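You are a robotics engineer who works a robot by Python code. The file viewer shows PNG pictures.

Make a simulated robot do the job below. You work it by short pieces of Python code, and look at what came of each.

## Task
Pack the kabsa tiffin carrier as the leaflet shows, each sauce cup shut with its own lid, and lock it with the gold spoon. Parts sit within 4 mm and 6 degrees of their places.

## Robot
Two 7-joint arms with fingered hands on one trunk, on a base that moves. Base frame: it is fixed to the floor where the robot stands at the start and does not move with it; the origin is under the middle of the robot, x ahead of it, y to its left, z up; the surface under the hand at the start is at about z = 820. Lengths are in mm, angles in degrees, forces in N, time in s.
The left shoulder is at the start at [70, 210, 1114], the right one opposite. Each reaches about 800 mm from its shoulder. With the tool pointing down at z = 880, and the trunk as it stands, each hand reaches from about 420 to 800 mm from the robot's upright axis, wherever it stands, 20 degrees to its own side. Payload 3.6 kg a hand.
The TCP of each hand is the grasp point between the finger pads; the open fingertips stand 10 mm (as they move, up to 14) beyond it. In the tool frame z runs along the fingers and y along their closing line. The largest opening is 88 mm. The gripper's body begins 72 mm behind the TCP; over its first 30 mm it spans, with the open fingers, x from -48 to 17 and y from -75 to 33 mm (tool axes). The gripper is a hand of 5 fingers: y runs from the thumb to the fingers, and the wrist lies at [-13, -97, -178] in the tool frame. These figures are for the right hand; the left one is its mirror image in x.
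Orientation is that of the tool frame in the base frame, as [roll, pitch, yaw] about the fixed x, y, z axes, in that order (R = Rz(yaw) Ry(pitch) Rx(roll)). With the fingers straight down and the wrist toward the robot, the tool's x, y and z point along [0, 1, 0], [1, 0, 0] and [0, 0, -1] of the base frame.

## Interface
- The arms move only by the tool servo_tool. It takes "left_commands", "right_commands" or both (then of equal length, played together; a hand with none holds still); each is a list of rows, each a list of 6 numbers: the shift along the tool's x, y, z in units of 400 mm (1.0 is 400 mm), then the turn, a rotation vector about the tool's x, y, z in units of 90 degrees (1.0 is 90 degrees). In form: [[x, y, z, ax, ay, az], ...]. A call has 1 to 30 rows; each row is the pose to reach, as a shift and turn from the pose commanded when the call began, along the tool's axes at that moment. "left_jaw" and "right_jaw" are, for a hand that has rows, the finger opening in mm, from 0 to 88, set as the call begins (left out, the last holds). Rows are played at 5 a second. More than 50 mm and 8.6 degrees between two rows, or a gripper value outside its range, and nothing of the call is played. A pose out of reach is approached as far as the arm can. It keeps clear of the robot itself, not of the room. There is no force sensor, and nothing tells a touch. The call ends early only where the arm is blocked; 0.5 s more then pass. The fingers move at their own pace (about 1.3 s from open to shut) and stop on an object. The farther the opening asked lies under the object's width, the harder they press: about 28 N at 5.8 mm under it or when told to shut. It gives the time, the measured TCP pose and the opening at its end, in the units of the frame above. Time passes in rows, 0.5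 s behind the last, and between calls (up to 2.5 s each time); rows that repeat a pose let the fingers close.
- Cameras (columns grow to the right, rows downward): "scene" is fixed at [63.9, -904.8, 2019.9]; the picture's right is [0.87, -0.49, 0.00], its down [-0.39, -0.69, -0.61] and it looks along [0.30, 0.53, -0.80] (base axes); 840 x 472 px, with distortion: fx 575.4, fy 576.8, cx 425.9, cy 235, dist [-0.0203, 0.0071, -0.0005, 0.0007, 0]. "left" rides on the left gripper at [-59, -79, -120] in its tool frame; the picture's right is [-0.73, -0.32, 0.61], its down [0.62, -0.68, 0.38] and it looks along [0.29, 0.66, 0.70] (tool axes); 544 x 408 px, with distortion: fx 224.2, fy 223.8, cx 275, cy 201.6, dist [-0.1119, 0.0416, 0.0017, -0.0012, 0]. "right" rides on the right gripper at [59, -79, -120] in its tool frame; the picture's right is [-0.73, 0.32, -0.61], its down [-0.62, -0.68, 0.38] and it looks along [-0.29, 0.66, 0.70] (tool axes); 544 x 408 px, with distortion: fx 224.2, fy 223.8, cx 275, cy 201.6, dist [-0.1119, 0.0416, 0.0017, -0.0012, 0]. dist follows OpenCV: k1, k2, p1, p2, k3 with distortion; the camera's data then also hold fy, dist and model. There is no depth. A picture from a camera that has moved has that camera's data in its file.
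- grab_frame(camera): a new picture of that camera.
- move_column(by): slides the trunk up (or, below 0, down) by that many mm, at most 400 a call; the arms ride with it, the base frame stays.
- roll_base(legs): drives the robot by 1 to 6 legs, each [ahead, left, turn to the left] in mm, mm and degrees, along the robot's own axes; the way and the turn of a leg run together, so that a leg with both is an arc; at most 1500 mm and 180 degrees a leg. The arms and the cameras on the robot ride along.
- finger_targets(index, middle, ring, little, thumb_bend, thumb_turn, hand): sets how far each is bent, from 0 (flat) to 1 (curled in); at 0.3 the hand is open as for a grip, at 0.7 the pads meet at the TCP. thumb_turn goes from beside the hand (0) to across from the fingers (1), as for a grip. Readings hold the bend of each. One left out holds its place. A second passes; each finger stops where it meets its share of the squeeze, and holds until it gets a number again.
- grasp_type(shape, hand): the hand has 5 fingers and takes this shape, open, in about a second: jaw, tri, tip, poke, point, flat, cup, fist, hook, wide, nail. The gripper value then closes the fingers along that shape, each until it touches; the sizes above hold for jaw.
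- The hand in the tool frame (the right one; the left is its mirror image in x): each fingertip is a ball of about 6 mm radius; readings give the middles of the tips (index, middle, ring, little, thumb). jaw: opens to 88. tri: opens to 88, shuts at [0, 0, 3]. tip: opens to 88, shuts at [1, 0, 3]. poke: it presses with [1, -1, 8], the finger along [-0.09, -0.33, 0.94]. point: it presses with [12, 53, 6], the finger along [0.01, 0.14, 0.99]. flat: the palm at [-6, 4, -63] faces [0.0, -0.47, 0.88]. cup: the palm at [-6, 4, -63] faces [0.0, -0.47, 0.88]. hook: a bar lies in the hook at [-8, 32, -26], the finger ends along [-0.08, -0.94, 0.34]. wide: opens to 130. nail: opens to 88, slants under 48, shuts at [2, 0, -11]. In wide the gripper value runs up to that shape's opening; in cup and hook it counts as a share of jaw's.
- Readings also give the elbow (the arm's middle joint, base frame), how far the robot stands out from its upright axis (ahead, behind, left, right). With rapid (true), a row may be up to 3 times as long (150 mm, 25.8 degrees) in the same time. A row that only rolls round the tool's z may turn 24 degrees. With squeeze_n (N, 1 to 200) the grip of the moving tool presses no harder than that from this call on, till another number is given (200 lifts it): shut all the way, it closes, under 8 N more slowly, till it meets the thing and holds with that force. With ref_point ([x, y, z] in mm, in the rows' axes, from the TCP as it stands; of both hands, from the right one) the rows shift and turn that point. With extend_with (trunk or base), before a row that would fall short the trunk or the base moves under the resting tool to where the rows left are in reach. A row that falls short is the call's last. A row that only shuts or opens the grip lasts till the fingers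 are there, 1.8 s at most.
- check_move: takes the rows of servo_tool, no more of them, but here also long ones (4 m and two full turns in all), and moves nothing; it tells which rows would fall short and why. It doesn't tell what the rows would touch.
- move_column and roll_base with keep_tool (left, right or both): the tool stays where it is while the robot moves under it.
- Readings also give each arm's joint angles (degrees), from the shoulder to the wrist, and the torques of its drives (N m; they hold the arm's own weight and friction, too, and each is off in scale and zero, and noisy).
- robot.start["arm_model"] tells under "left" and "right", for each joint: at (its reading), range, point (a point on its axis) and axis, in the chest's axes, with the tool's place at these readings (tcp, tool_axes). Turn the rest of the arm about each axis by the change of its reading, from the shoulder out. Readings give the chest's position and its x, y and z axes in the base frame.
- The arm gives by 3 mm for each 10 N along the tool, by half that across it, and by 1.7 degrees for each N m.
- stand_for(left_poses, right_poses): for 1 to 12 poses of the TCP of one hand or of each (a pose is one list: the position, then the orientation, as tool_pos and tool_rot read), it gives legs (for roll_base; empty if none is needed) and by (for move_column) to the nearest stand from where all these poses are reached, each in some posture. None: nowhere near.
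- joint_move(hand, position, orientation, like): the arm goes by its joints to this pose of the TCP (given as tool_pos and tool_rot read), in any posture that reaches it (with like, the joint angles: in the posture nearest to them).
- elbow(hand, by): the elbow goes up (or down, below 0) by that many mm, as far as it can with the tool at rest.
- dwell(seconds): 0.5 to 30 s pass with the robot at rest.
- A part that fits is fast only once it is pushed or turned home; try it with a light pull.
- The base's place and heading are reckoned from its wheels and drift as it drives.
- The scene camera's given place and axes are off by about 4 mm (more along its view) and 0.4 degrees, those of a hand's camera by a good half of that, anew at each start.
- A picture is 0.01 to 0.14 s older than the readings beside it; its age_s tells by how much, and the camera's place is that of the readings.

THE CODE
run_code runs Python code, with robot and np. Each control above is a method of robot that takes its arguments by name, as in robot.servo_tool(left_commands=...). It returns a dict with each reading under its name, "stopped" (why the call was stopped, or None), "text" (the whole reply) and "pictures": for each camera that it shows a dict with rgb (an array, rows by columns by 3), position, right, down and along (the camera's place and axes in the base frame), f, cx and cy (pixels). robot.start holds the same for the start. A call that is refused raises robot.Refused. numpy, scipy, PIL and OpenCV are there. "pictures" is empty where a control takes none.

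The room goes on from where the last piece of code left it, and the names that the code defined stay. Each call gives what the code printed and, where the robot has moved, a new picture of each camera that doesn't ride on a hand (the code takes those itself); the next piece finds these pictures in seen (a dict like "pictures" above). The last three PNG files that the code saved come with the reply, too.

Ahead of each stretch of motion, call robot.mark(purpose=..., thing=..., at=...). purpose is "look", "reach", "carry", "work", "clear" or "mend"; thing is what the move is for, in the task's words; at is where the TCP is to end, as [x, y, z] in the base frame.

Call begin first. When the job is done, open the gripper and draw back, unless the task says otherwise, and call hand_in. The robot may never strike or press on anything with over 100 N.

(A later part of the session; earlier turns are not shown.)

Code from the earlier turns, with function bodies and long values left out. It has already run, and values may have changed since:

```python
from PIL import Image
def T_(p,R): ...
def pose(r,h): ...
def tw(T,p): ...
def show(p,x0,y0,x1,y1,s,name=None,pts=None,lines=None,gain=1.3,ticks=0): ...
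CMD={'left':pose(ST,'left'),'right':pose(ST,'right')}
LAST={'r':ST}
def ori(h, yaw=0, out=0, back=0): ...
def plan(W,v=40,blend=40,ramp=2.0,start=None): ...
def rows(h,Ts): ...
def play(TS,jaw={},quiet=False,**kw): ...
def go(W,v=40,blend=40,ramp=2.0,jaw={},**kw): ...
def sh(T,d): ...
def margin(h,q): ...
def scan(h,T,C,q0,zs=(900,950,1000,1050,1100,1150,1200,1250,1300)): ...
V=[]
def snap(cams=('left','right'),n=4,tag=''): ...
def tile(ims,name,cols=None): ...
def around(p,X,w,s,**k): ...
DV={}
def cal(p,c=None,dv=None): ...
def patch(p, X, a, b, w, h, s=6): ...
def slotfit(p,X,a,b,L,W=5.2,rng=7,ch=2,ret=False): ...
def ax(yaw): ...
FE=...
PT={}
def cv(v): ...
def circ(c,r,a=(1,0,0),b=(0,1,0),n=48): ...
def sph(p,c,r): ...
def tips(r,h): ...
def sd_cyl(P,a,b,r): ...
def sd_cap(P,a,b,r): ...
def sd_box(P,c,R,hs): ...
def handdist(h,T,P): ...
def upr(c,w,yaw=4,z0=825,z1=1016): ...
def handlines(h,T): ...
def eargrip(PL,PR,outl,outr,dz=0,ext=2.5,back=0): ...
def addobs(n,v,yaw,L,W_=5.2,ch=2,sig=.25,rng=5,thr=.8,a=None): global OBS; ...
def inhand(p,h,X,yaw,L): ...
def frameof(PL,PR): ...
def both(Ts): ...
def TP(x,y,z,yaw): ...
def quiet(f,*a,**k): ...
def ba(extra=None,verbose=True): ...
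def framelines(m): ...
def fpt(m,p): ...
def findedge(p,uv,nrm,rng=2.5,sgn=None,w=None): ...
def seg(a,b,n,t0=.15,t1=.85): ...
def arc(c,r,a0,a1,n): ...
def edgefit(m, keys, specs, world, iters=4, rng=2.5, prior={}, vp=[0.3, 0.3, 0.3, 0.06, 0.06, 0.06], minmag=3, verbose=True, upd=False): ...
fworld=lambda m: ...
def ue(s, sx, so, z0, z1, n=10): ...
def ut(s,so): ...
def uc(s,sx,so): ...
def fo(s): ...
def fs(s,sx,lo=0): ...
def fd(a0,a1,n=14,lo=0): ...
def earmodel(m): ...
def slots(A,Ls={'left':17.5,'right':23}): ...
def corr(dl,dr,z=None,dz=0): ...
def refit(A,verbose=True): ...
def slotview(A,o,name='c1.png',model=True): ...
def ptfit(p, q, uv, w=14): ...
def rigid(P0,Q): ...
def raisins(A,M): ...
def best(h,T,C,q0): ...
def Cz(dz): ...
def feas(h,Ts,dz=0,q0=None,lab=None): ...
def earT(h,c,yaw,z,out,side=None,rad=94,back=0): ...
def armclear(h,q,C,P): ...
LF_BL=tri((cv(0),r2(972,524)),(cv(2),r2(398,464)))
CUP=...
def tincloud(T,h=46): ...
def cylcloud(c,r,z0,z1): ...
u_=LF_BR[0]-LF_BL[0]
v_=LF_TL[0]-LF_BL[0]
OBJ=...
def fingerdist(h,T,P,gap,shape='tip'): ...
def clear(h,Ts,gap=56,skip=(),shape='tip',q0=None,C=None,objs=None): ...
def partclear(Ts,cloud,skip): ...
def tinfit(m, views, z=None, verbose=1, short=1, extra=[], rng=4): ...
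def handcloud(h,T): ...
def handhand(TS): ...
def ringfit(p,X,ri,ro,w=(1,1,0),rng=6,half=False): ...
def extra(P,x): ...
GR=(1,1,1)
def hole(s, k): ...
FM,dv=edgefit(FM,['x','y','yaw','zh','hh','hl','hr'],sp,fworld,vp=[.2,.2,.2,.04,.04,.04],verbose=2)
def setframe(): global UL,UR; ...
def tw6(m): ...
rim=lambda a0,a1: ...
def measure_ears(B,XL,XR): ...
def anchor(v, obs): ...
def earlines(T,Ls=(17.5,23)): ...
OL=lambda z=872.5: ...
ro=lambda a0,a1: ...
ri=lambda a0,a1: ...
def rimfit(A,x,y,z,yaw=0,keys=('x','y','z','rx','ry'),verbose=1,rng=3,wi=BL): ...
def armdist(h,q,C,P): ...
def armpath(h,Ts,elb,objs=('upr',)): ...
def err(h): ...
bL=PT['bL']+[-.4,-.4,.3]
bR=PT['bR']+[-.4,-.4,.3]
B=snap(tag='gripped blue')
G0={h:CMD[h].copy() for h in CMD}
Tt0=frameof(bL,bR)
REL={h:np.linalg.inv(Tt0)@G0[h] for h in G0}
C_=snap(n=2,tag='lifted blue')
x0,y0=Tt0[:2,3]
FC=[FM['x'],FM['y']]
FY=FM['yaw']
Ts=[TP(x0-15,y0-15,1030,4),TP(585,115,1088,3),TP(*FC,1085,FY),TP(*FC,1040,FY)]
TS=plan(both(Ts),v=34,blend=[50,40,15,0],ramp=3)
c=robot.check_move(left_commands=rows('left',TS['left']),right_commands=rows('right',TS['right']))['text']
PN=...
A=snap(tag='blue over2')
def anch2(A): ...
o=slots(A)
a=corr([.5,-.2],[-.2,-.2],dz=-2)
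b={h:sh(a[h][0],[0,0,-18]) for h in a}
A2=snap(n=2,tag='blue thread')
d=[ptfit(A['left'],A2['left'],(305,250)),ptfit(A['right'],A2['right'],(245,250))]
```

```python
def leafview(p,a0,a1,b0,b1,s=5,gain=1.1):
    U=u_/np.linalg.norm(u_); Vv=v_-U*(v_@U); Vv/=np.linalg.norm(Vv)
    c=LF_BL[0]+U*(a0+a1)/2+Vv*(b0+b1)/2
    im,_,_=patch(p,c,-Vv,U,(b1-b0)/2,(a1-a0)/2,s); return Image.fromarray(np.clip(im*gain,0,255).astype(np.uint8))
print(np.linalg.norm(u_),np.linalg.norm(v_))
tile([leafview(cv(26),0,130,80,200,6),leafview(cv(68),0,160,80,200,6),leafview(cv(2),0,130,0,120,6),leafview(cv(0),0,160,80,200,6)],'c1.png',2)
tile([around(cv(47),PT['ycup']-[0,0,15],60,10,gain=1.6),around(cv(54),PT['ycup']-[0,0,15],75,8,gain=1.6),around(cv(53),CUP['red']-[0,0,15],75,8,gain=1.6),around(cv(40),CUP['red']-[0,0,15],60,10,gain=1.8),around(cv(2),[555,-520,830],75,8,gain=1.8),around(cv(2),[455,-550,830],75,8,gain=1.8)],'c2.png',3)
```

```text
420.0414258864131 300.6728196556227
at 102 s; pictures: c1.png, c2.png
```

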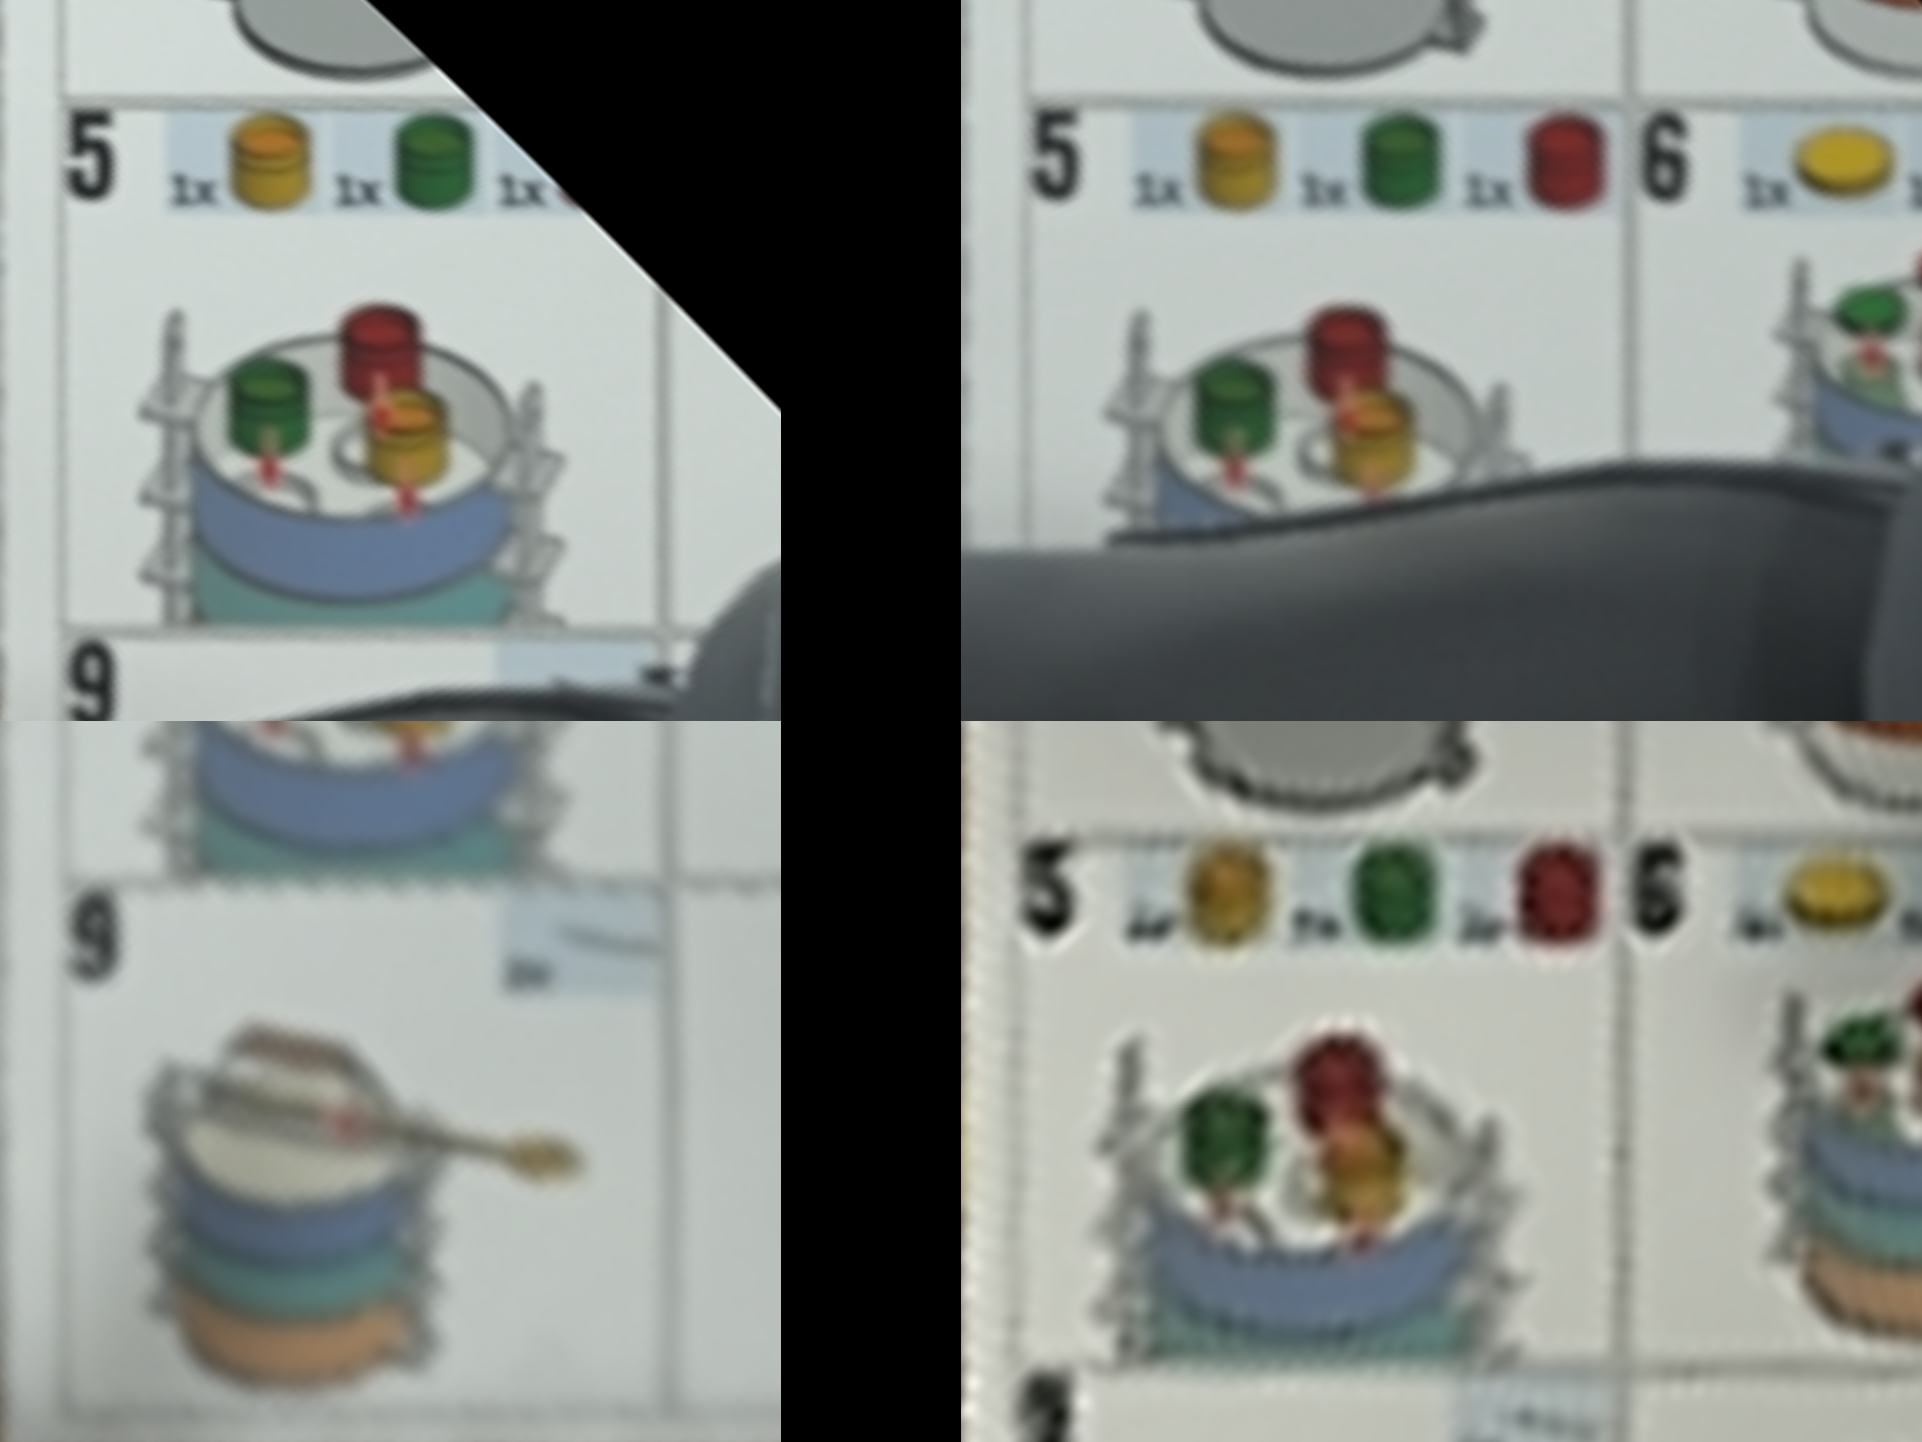

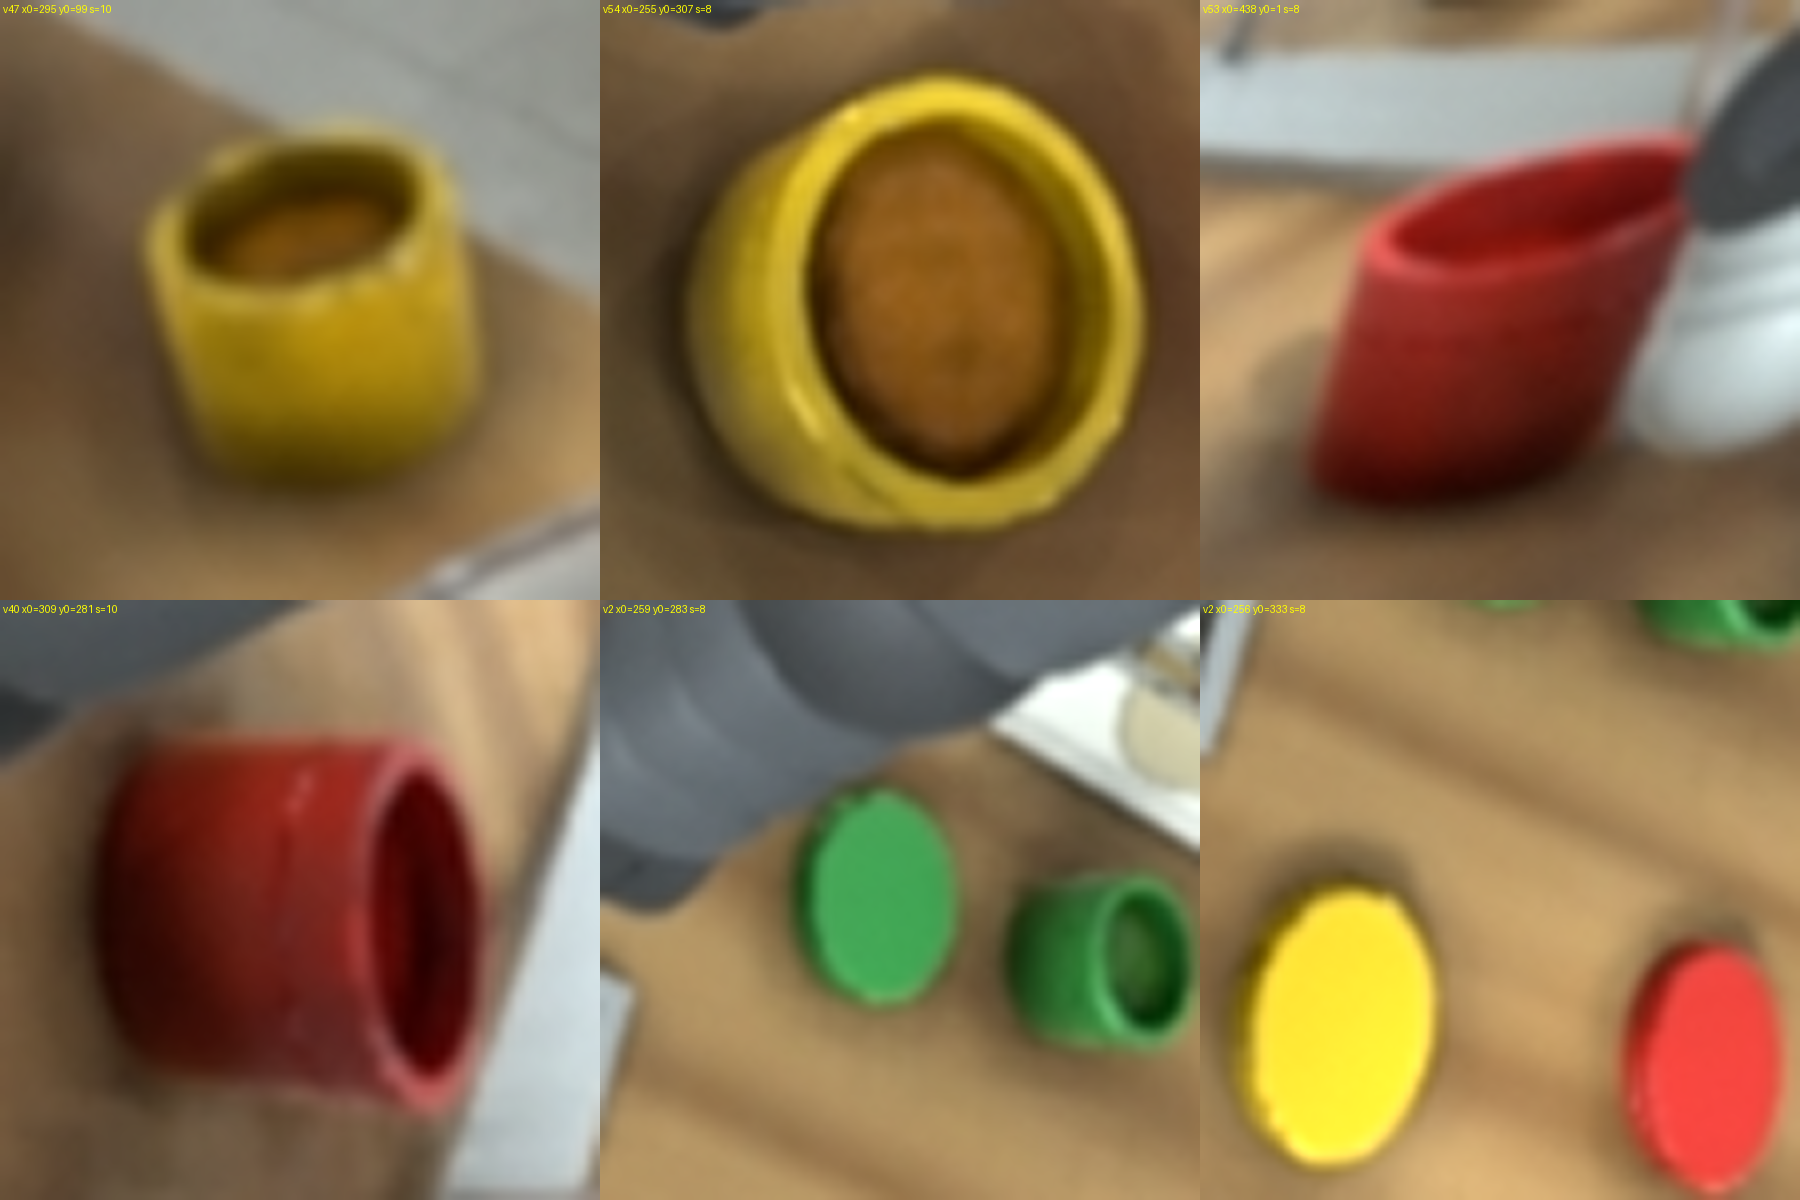

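```python
FM.update(x=461.8,y=-69.2); setframe(); ZB=967.9
OBJ['blue']=tincloud(TP(FM['x'],FM['y'],ZB+3.7,FM['yaw']),48)
def seat(k): return fpt(FM,np.r_[41.5*np.cos(np.radians(k)),41.5*np.sin(np.radians(k)),926.5])
SEAT={'red':seat(0),'green':seat(120),'yellow':seat(240)}; print(SEAT)
def TT_(h,p,yaw,out=0,back=0): return T_(p,ori(h,yaw,out,back))
sk=['yellow','red','green']
for h,k,yaws in (('left','yellow',(-25,-35,-45)),('left','red',(-70,-80,-90)),('right','green',(30,40,50)),('right','red',(70,80,90)),('right','yellow',(-20,-30,-40))):
    Ts=[TT_(h,SEAT[k]+[0,0,25],y) for y in yaws]; print(k,yaws,feas(h,Ts,42),'|',feas(h,[sh(T,[0,0,100]) for T in Ts],42),end=' '); clear(h,Ts,gap=50,shape='tri',skip=sk)
hov={'left':TT_('left',[391.7,70.2,912],-35),'right':TT_('right',[569.5,-577.8,915],-15)}
W={'left':[sh(CMD['left'],[-3,50,35]),TT_('left',[400,95,975],-25,8),hov['left']],'right':[sh(CMD['right'],[0,-55,45]),TT_('right',[545,-520,990],-10,5),hov['right']]}
TS=plan(W,v=48,blend=40); print(len(TS['left']))
for h in TS: clear(h,TS[h],gap=54)
clear('left',[hov['left'],sh(hov['left'],[0,0,-30])],gap=88,shape='tri'); clear('right',[hov['right'],sh(hov['right'],[0,0,-30])],gap=88,shape='tri')
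clear('left',[sh(hov['left'],[0,0,-68])],gap=56,shape='tri',skip=['yellow']); clear('right',[sh(hov['right'],[0,0,-71])],gap=56,shape='tri',skip=['green'])
clear('left',[TT_('left',[582,-26,844],y) for y in (-80,-95,-105)],gap=56,shape='tri',skip=['red']); print(feas('left',[TT_('left',[582,-26,844],y) for y in (-80,-95,-105)],42))
c=robot.check_move(left_commands=rows('left',TS['left']),right_commands=rows('right',TS['right']))['text']; print(c[:200])
```

```text
{'red': array([503.3, -67.9, 926.5]), 'green': array([439.9, -33.9, 926.5]), 'yellow': array([ 442.2, -105.8,  926.5])}
yellow (-25, -35, -45) 0:m17 1:m30 2:m34 | 0:m22 1:m31 2:m35 left 11:thumb/blue 8:index/blue 4:index/blue
red (-70, -80, -90) 0:m40 1:m37 2:m33 | 0:m36 1:m31 2:m28 left 3:middle/blue 6:middle/blue 9:curl/blue
green (30, 40, 50) 0:m16 1:m18 2:m20 | 0:m18 1:m19 2:m21 right 11:index/blue 7:index/blue 4:index/blue
red (70, 80, 90) 0:m35 1:m36 2:m32 | 0:m29 1:m29 2:m24 right 1:middle/blue 4:middle/blue 8:middle/blue
yellow (-20, -30, -40) 0:m13 1:m11 2:m10 | 0:m15 1:m14 2:m12 right 0:palm/upr 3:curl/upr 4:middle/blue
12
left 9:index/blue . . . . . . . . 23:index/blue 22:index/teal 20:index/teal
right 8:thumb/blue . . . . . . . . . . .
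left 8:index/teal 7:index/orange
right . 20:index/leaf
left 16:index/orange
right 14:index/leaf
left 11:cam/blue 23:palm/blue 17:palm/blue
0:m35 1:m26 2:m17
every row is in reach
left fingertips at the last pose, as now bent (base frame): [[407.0, 60.0, 909.0], [395.0, 78.0, 961.0], [401.0, 90.0, 967.0], [406.0, 99.0, 971.0], [374.0, 82.0, 910.0]]
right f
at 102 s; pictures: scene
```

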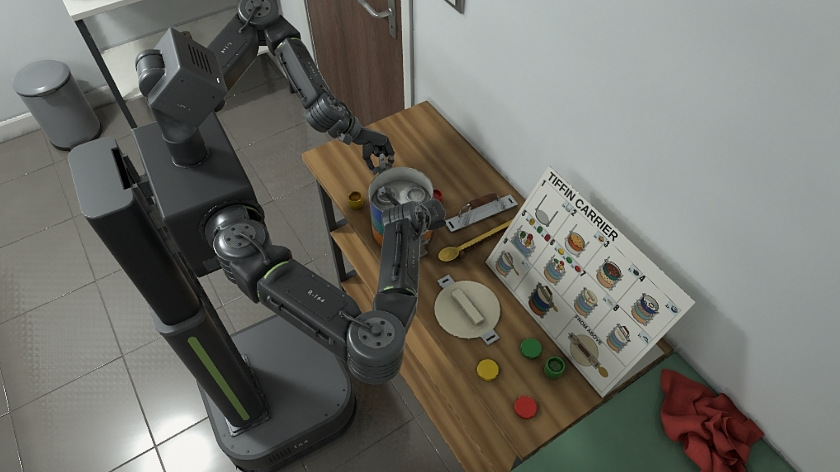

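```python
robot.mark(purpose='clear',thing='blue tin',at=[458,77,1005])
r=play({h:[CMD[h]]*2 for h in CMD},jaw={'left':54,'right':54},quiet=True)
Bf=snap(n=3,tag='blue released')
hov={'left':TT_('left',[386,75,915],-35),'right':TT_('right',[566,-577,920],-15)}
W={'left':[sh(CMD['left'],[-3,50,35]),TT_('left',[396,97,975],-25,8),hov['left']],'right':[sh(CMD['right'],[0,-55,45]),TT_('right',[545,-520,990],-10,5),hov['right']]}
robot.mark(purpose='reach',thing='yellow and green sauce cups',at=[392,70,844])
r=go(W,v=48,blend=40)
r=robot.grasp_type(shape='tri',hand='left'); r=robot.grasp_type(shape='tri',hand='right'); LAST['r']=r; print(r['left_fingertips'],r['right_fingertips'])
A=snap(('left','right','scene'),tag='hover cups')
for h,n in (('left','c1.png'),('right','c2.png')):
    p=cal(A[h]); show(p,0,0,544,408,2.5,n,lines=[circ(PT['ycup'],20),circ([569.5,-577.8,852],20)]+[sph(p,t,6) for t in tips(r,h)[[0,1,4]]])
around(cal(A['scene']),[460,-70,920],120,8,name='c3.png',gain=1.6,pts=[SEAT[k]+[0,0,6] for k in SEAT])
```

```text
t 107.8 stopped None chest [2.6, -2.0, 1159.2]
  left [387.3  76.2 914.9] err [ 1.3  1.2 -0.1] [-0.28, -0.05, -0.2] gap 56.5 q [111.0, 43.0, -128.0, 140.0, 40.0, -50.0, 82.0]
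  right [ 563.  -576.4  921.4] err [-3.   0.6  1.4] [-0.07, 0.12, -0.1] gap 54.9 q [90.0, 74.0, -101.0, 67.0, 87.0, -43.0, 12.0]
[[-7.3, 46.3, 3.3], [7.6, 49.2, 3.3], [20.9, -5.4, -46.0], [30.4, -6.7, -52.3], [0.5, -50.0, 0.9]] [[7.3, 46.9, 3.1], [-7.0, 45.5, 4.9], [-21.1, -6.4, -47.6], [-29.7, -6.4, -51.9], [-0.3, -50.5, 0.8]]
at 114 s; pictures: scene, c1.png, c2.png, c3.png
```

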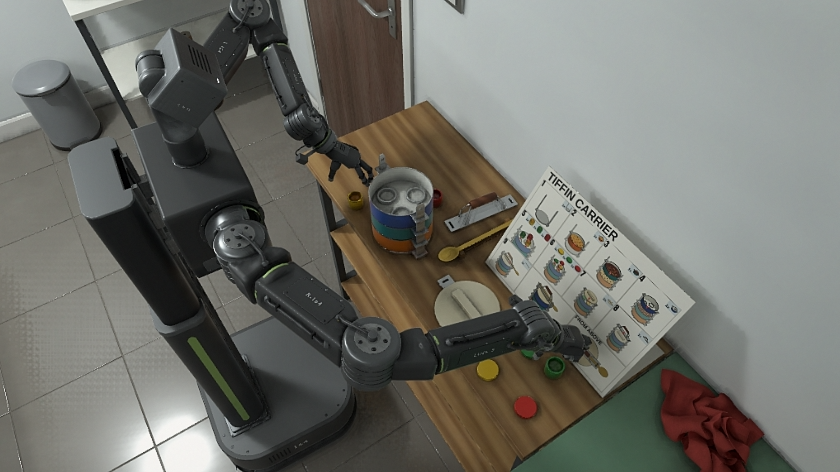

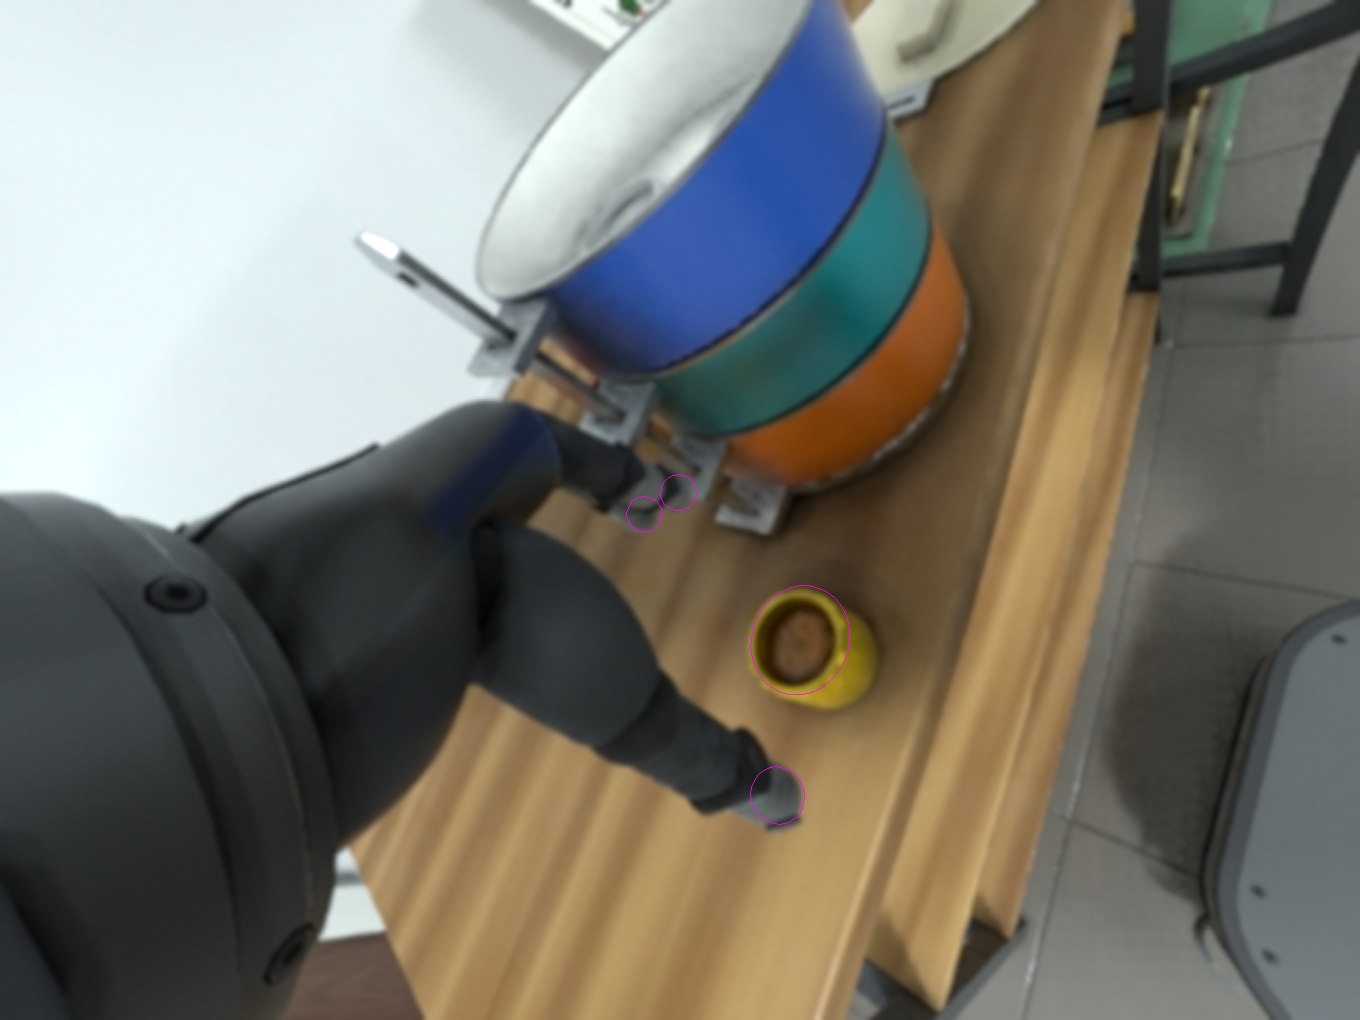

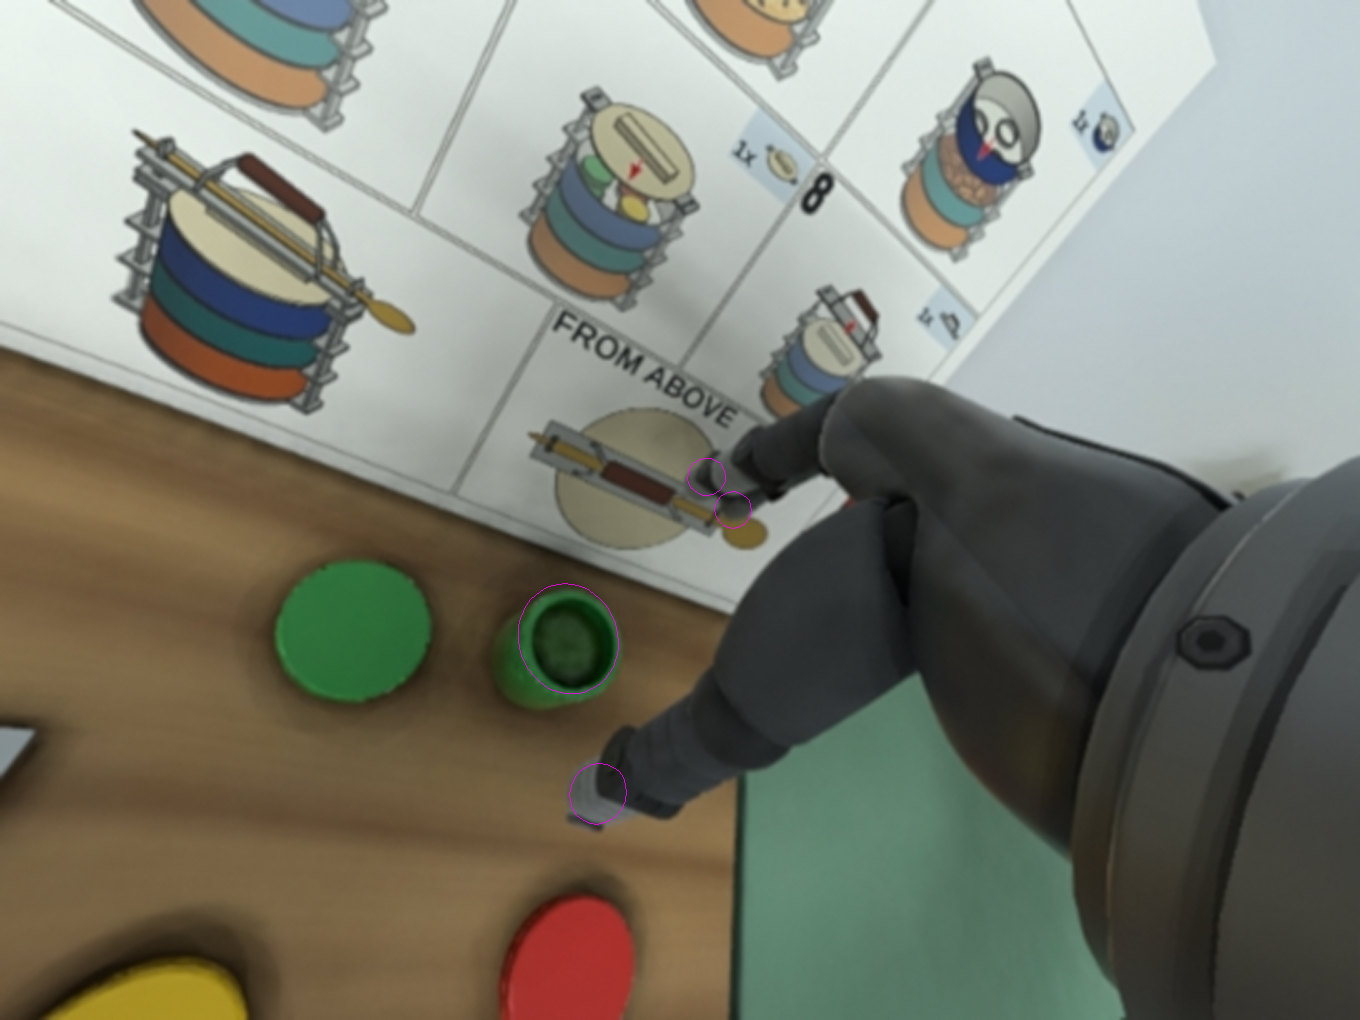

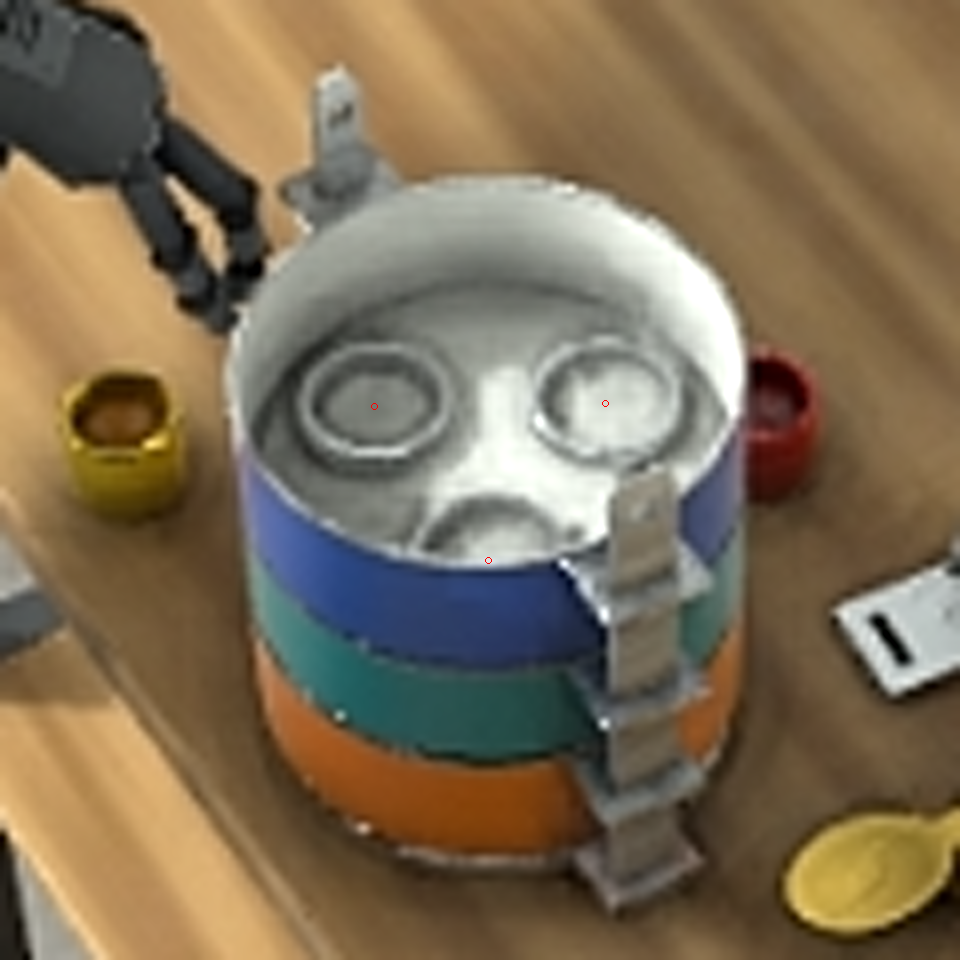

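```python
a,b=A['left']['id'],A['right']['id']; print(a,b,[(v['id'],v['tag']) for v in V[-12:]])
tile([leafview(cv(b),100,420,0,110,5,1.3),leafview(cv(b),210,420,100,190,6,1.3)],'c1.png',1)
def cw(m): return T_([m['x'],m['y'],m['z']],np.eye(3))
def carc(a0,a1,key='R',dz=0,n=14): return lambda m:arc([0,0,-(m[dz] if dz else 0)],m[key],a0,a1,n)
COL={'green':(-1,1,0),'red':(1,-1,0),'yellow':(.5,.5,-1)}
def azim(p,X): d=np.array(X)-p['position']; return np.degrees(np.arctan2(d[1],d[0]))
def discfit(col,X,R,views,keys=('x','y','z','R'),H=None,verbose=1,vp=None,rng=3,span=85):
    m=dict(x=X[0],y=X[1],z=X[2],R=R,H=H or 0); sp=[]
    for v in views:
        az=azim(cv(v),X); sp.append((v,carc(az-span,az+span),COL[col],.25))
        if H: sp.append((v,carc(az+115,az+245,dz='H'),COL[col],.3))
    return edgefit(m,list(keys),sp,cw,vp=vp or PN,rng=rng,verbose=verbose)[0]
LID={}
LID['green']=discfit('green',[555,-511,829],22.5,[b,2,0],('x','y','z','R','H'),9,2)
LID['yellow']=discfit('yellow',[442,-506,829],22.5,[2,0],('x','y','z','R','H'),9,2)
LID['red']=discfit('red',[465,-617,829],22.5,[2,0],('x','y','z','R','H'),9,2)
CG=discfit('green',[569,-578.5,851],20,[b,2,0],('x','y','z','R','H'),32,2)
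CY=discfit('yellow',PT['ycup'],20,[a,47,54,0],('x','y','z','R','H'),32,2)
CR=discfit('red',[581,-27,852],20,[1,2,3,5],('x','y','z','R','H'),32,2)
def cyl(m): return [circ([m['x'],m['y'],m['z']],m['R']),circ([m['x'],m['y'],m['z']-m['H']],m['R'])]
tile([around(cv(b),[555,-511,829],80,8,lines=cyl(LID['green']),gain=1.8),around(cv(b),[569,-578,840],80,8,lines=cyl(CG),gain=1.8),around(cv(a),PT['ycup']-[0,0,10],80,8,lines=cyl(CY),gain=1.5),
 around(cv(b),[555,-511,829],80,8,gain=1.8),around(cv(b),[465,-617,829],80,8,lines=cyl(LID['red']),gain=1.8),around(cv(47),[555,-540,835],32,20,gain=1.8,lines=cyl(LID['green']))],'c2.png',3)
```

```text
91 92 [(82, 'blue over2'), (83, 'blue over2'), (84, 'blue thread'), (85, 'blue thread'), (86, 'blue down'), (87, 'blue down'), (88, 'blue down'), (89, 'blue released'), (90, 'blue released'), (91, 'hover cups'), (92, 'hover cups'), (93, 'hover cups')]
{'x': '555.36~0.77', 'y': '-512.55~0.72', 'z': '827.51~2.02', 'R': '23.45~0.28', 'H': '4.21~1.25'}
['0:v92:14:0.02', '1:v92:14:0.00', '2:v2:14:-0.02', '3:v2:14:0.11', '4:v0:14:-0.05', '5:v0:14:-0.04']
{'x': '441.86~1.01', 'y': '-509.35~1.76', 'z': '827.32~2.46', 'R': '23.54~0.39', 'H': '1.65~1.68'}
['0:v2:14:0.03', '1:v2:14:-0.03', '2:v0:14:-0.02', '3:v0:14:-0.06']
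{'x': '465.43~1.17', 'y': '-619.30~2.00', 'z': '828.90~2.18', 'R': '22.65~0.39', 'H': '8.23~1.48'}
['0:v2:11:-0.05', '1:v2:12:0.26', '2:v0:14:0.00', '3:v0:14:-0.01']
{'x': '567.89~0.86', 'y': '-579.65~1.10', 'z': '851.85~1.89', 'R': '19.88~0.32', 'H': '29.25~1.13'}
['0:v92:14:-0.01', '1:v92:13:0.11', '2:v2:14:0.02', '3:v2:14:0.13', '4:v0:14:-0.08', '5:v0:12:-0.00']
{'x': '391.99~0.54', 'y': '71.57~0.60', 'z': '853.64~1.15', 'R': '19.62~0.19', 'H': '29.39~0.69'}
['0:v91:14:-0.10', '1:v91:14:-0.11', '2:v47:14:-0.04', '3:v47:14:-0.10', '4:v54:14:0.03', '5:v54:14:0.09', '6:v0:6:0.53', '7:v0:11:0.86']
{'x': '582.57~0.72', 'y': '-26.80~0.68', 'z': '852.60~1.10', 'R': '19.52~0.21', 'H': '30.49~0.67'}
['0:v1:14:-0.04', '1:v1:13:0.15', '2:v2:14:0.04', '3:v2:11:0.14', '4:v3:14:-0.02', '5:v3:12:0.07', '6:v5:14:-0.13', '7:v5:14:-0.09']
at 114 s; pictures: c1.png, c2.png
```

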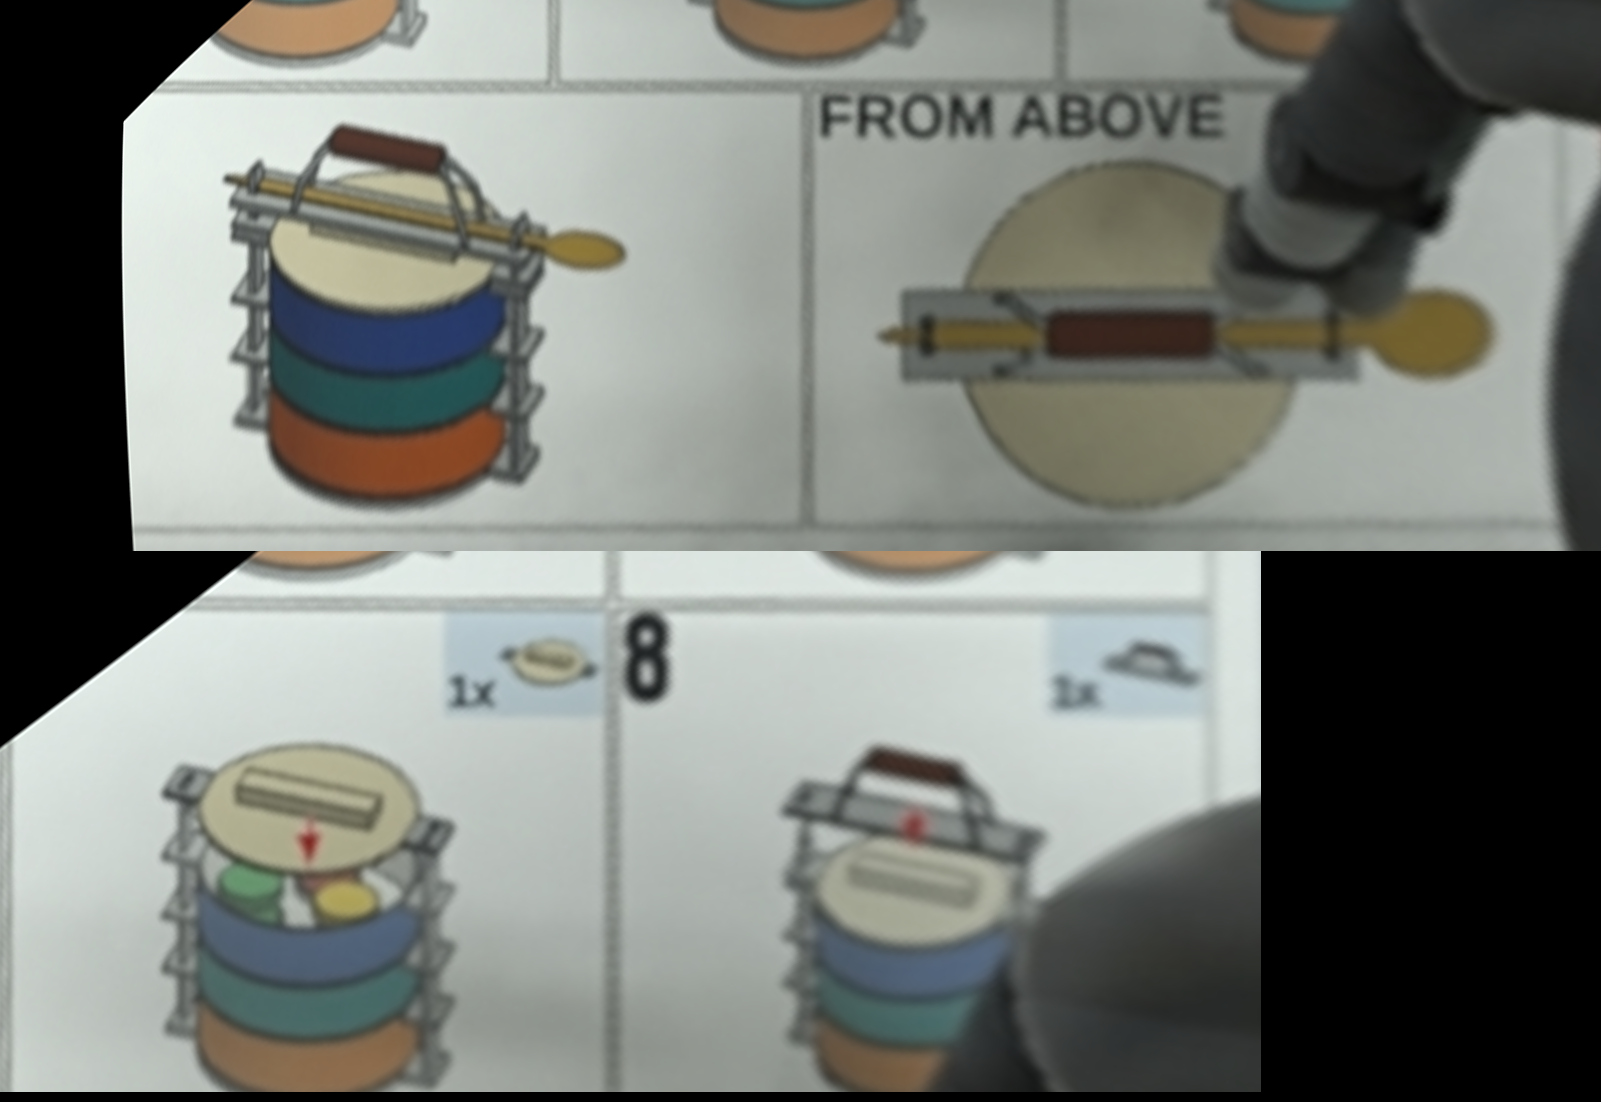

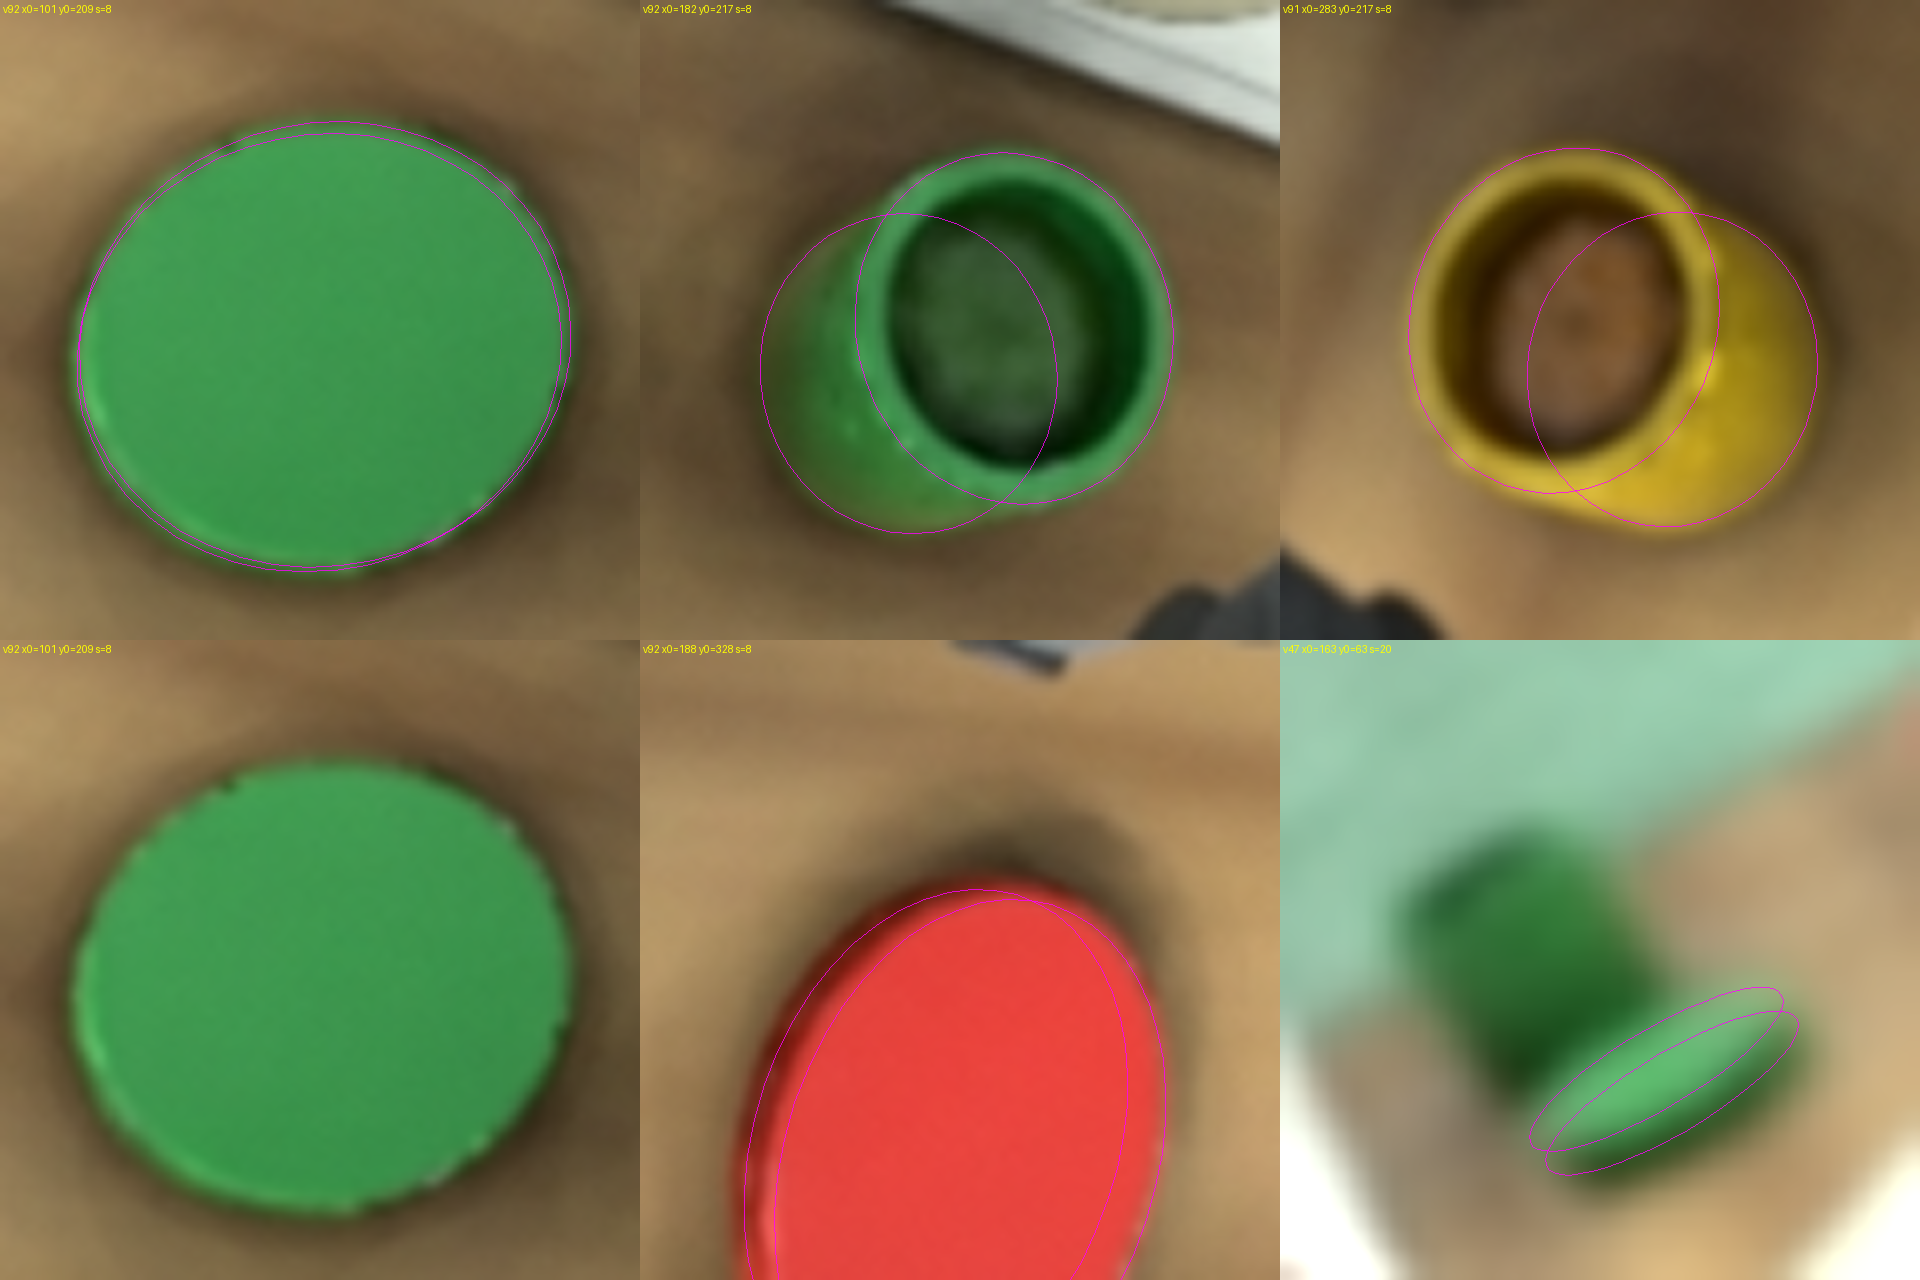

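```python
def rawfit(col,X,R,v,H=None,**k):
    d=DV.pop(v,None); m=discfit(col,X,R,[v],('x','y'),H,vp=[.001]*6,verbose=0,**k)
    if d is not None: DV[v]=d
    return np.array([m['x'],m['y'],m['z']])
def aim(h,X,v,R=None,wz=.5):
    # command that brings the TCP to X as seen in view v (taken at the present pose)
    e=pose(V[v]['rd'],h)[:3,3]-CMD[h][:3,3]; e[2]*=wz
    return T_(np.array(X)-e,CMD[h][:3,:3] if R is None else R)
Xy=rawfit('yellow',[392,71,852.5],19.8,a,30); Xg=rawfit('green',[568,-579.5,852.5],19.8,b,30); print(Xy,Xg)
g={'left':aim('left',Xy-[0,0,8],a),'right':aim('right',Xg-[0,0,8],b)}
r=go({h:[sh(g[h],[0,0,35]),g[h]] for h in g},v=20,blend=20,jaw={'left':58,'right':58})
A=snap(n=2,tag='at cups')
r=play({h:[CMD[h]] for h in g},jaw={'left':0,'right':0},squeeze_n=9); print(r['left_fingertips'],r['right_fingertips'])
B=snap(tag='gripped cups')
tile([around(cal(X[h]),pose(r,h)[:3,3],150,4,gain=1.6) for X in (A,B) for h in ('left','right')],'c1.png',2)
for h,col,X in (('left','yellow',Xy),('right','green',Xg)):
    for S_ in (A,B): print(h,(np.linalg.inv(pose(S_[h]['rd'],h))@np.r_[rawfit(col,X,19.8,S_[h]['id']),1])[:3])
```

```text
[392.7  71.8 852.5] [ 567.7 -579.1  852.5]
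t 117.8 stopped None chest [3.0, -1.4, 1160.7]
  left [394.5  71.8 845.8] err [2.3 0.8 0.3] [-0.28, -0.05, -0.2] gap 56.9 q [94.0, 42.0, -126.0, 133.0, 26.0, -51.0, 84.0]
  right [ 568.7 -578.9  842.7] err [-2.   0.8 -1.1] [0.03, 0.1, -0.1] gap 58.2 q [78.0, 68.0, -101.0, 58.0, 93.0, -32.0, 7.0]
t 119.8 stopped None chest [3.1, -1.5, 1160.7]
  left [394.4  71.8 845.8] err [2.2 0.8 0.3] [-0.28, -0.05, -0.2] gap 33.6 q [94.0, 42.0, -126.0, 133.0, 26.0, -51.0, 84.0]
  right [ 568.7 -578.8  842.7] err [-2.   0.9 -1.1] [0.03, 0.1, 0.0] gap 33.1 q [78.0, 68.0, -101.0, 58.0, 93.0, -32.0, 7.0]
[[-7.2, 23.5, 2.6], [8.1, 20.5, 3.3], [20.7, -6.6, -49.8], [29.9, -5.7, -55.7], [-1.8, -25.3, 3.1]] [[8.7, 20.8, 3.0], [-7.9, 21.4, 2.4], [-20.0, -6.1, -52.6], [-29.7, -7.0, -56.0], [-0.6, -25.9, 3.2]]
left [-1.9 -1.8 -6.7]
left [-2.3 -1.9 -6.7]
right [ 0.1 -1.2 -9.8]
right [ 0.4 -2.4 -9.8]
at 120 s; pictures: scene, c1.png
```

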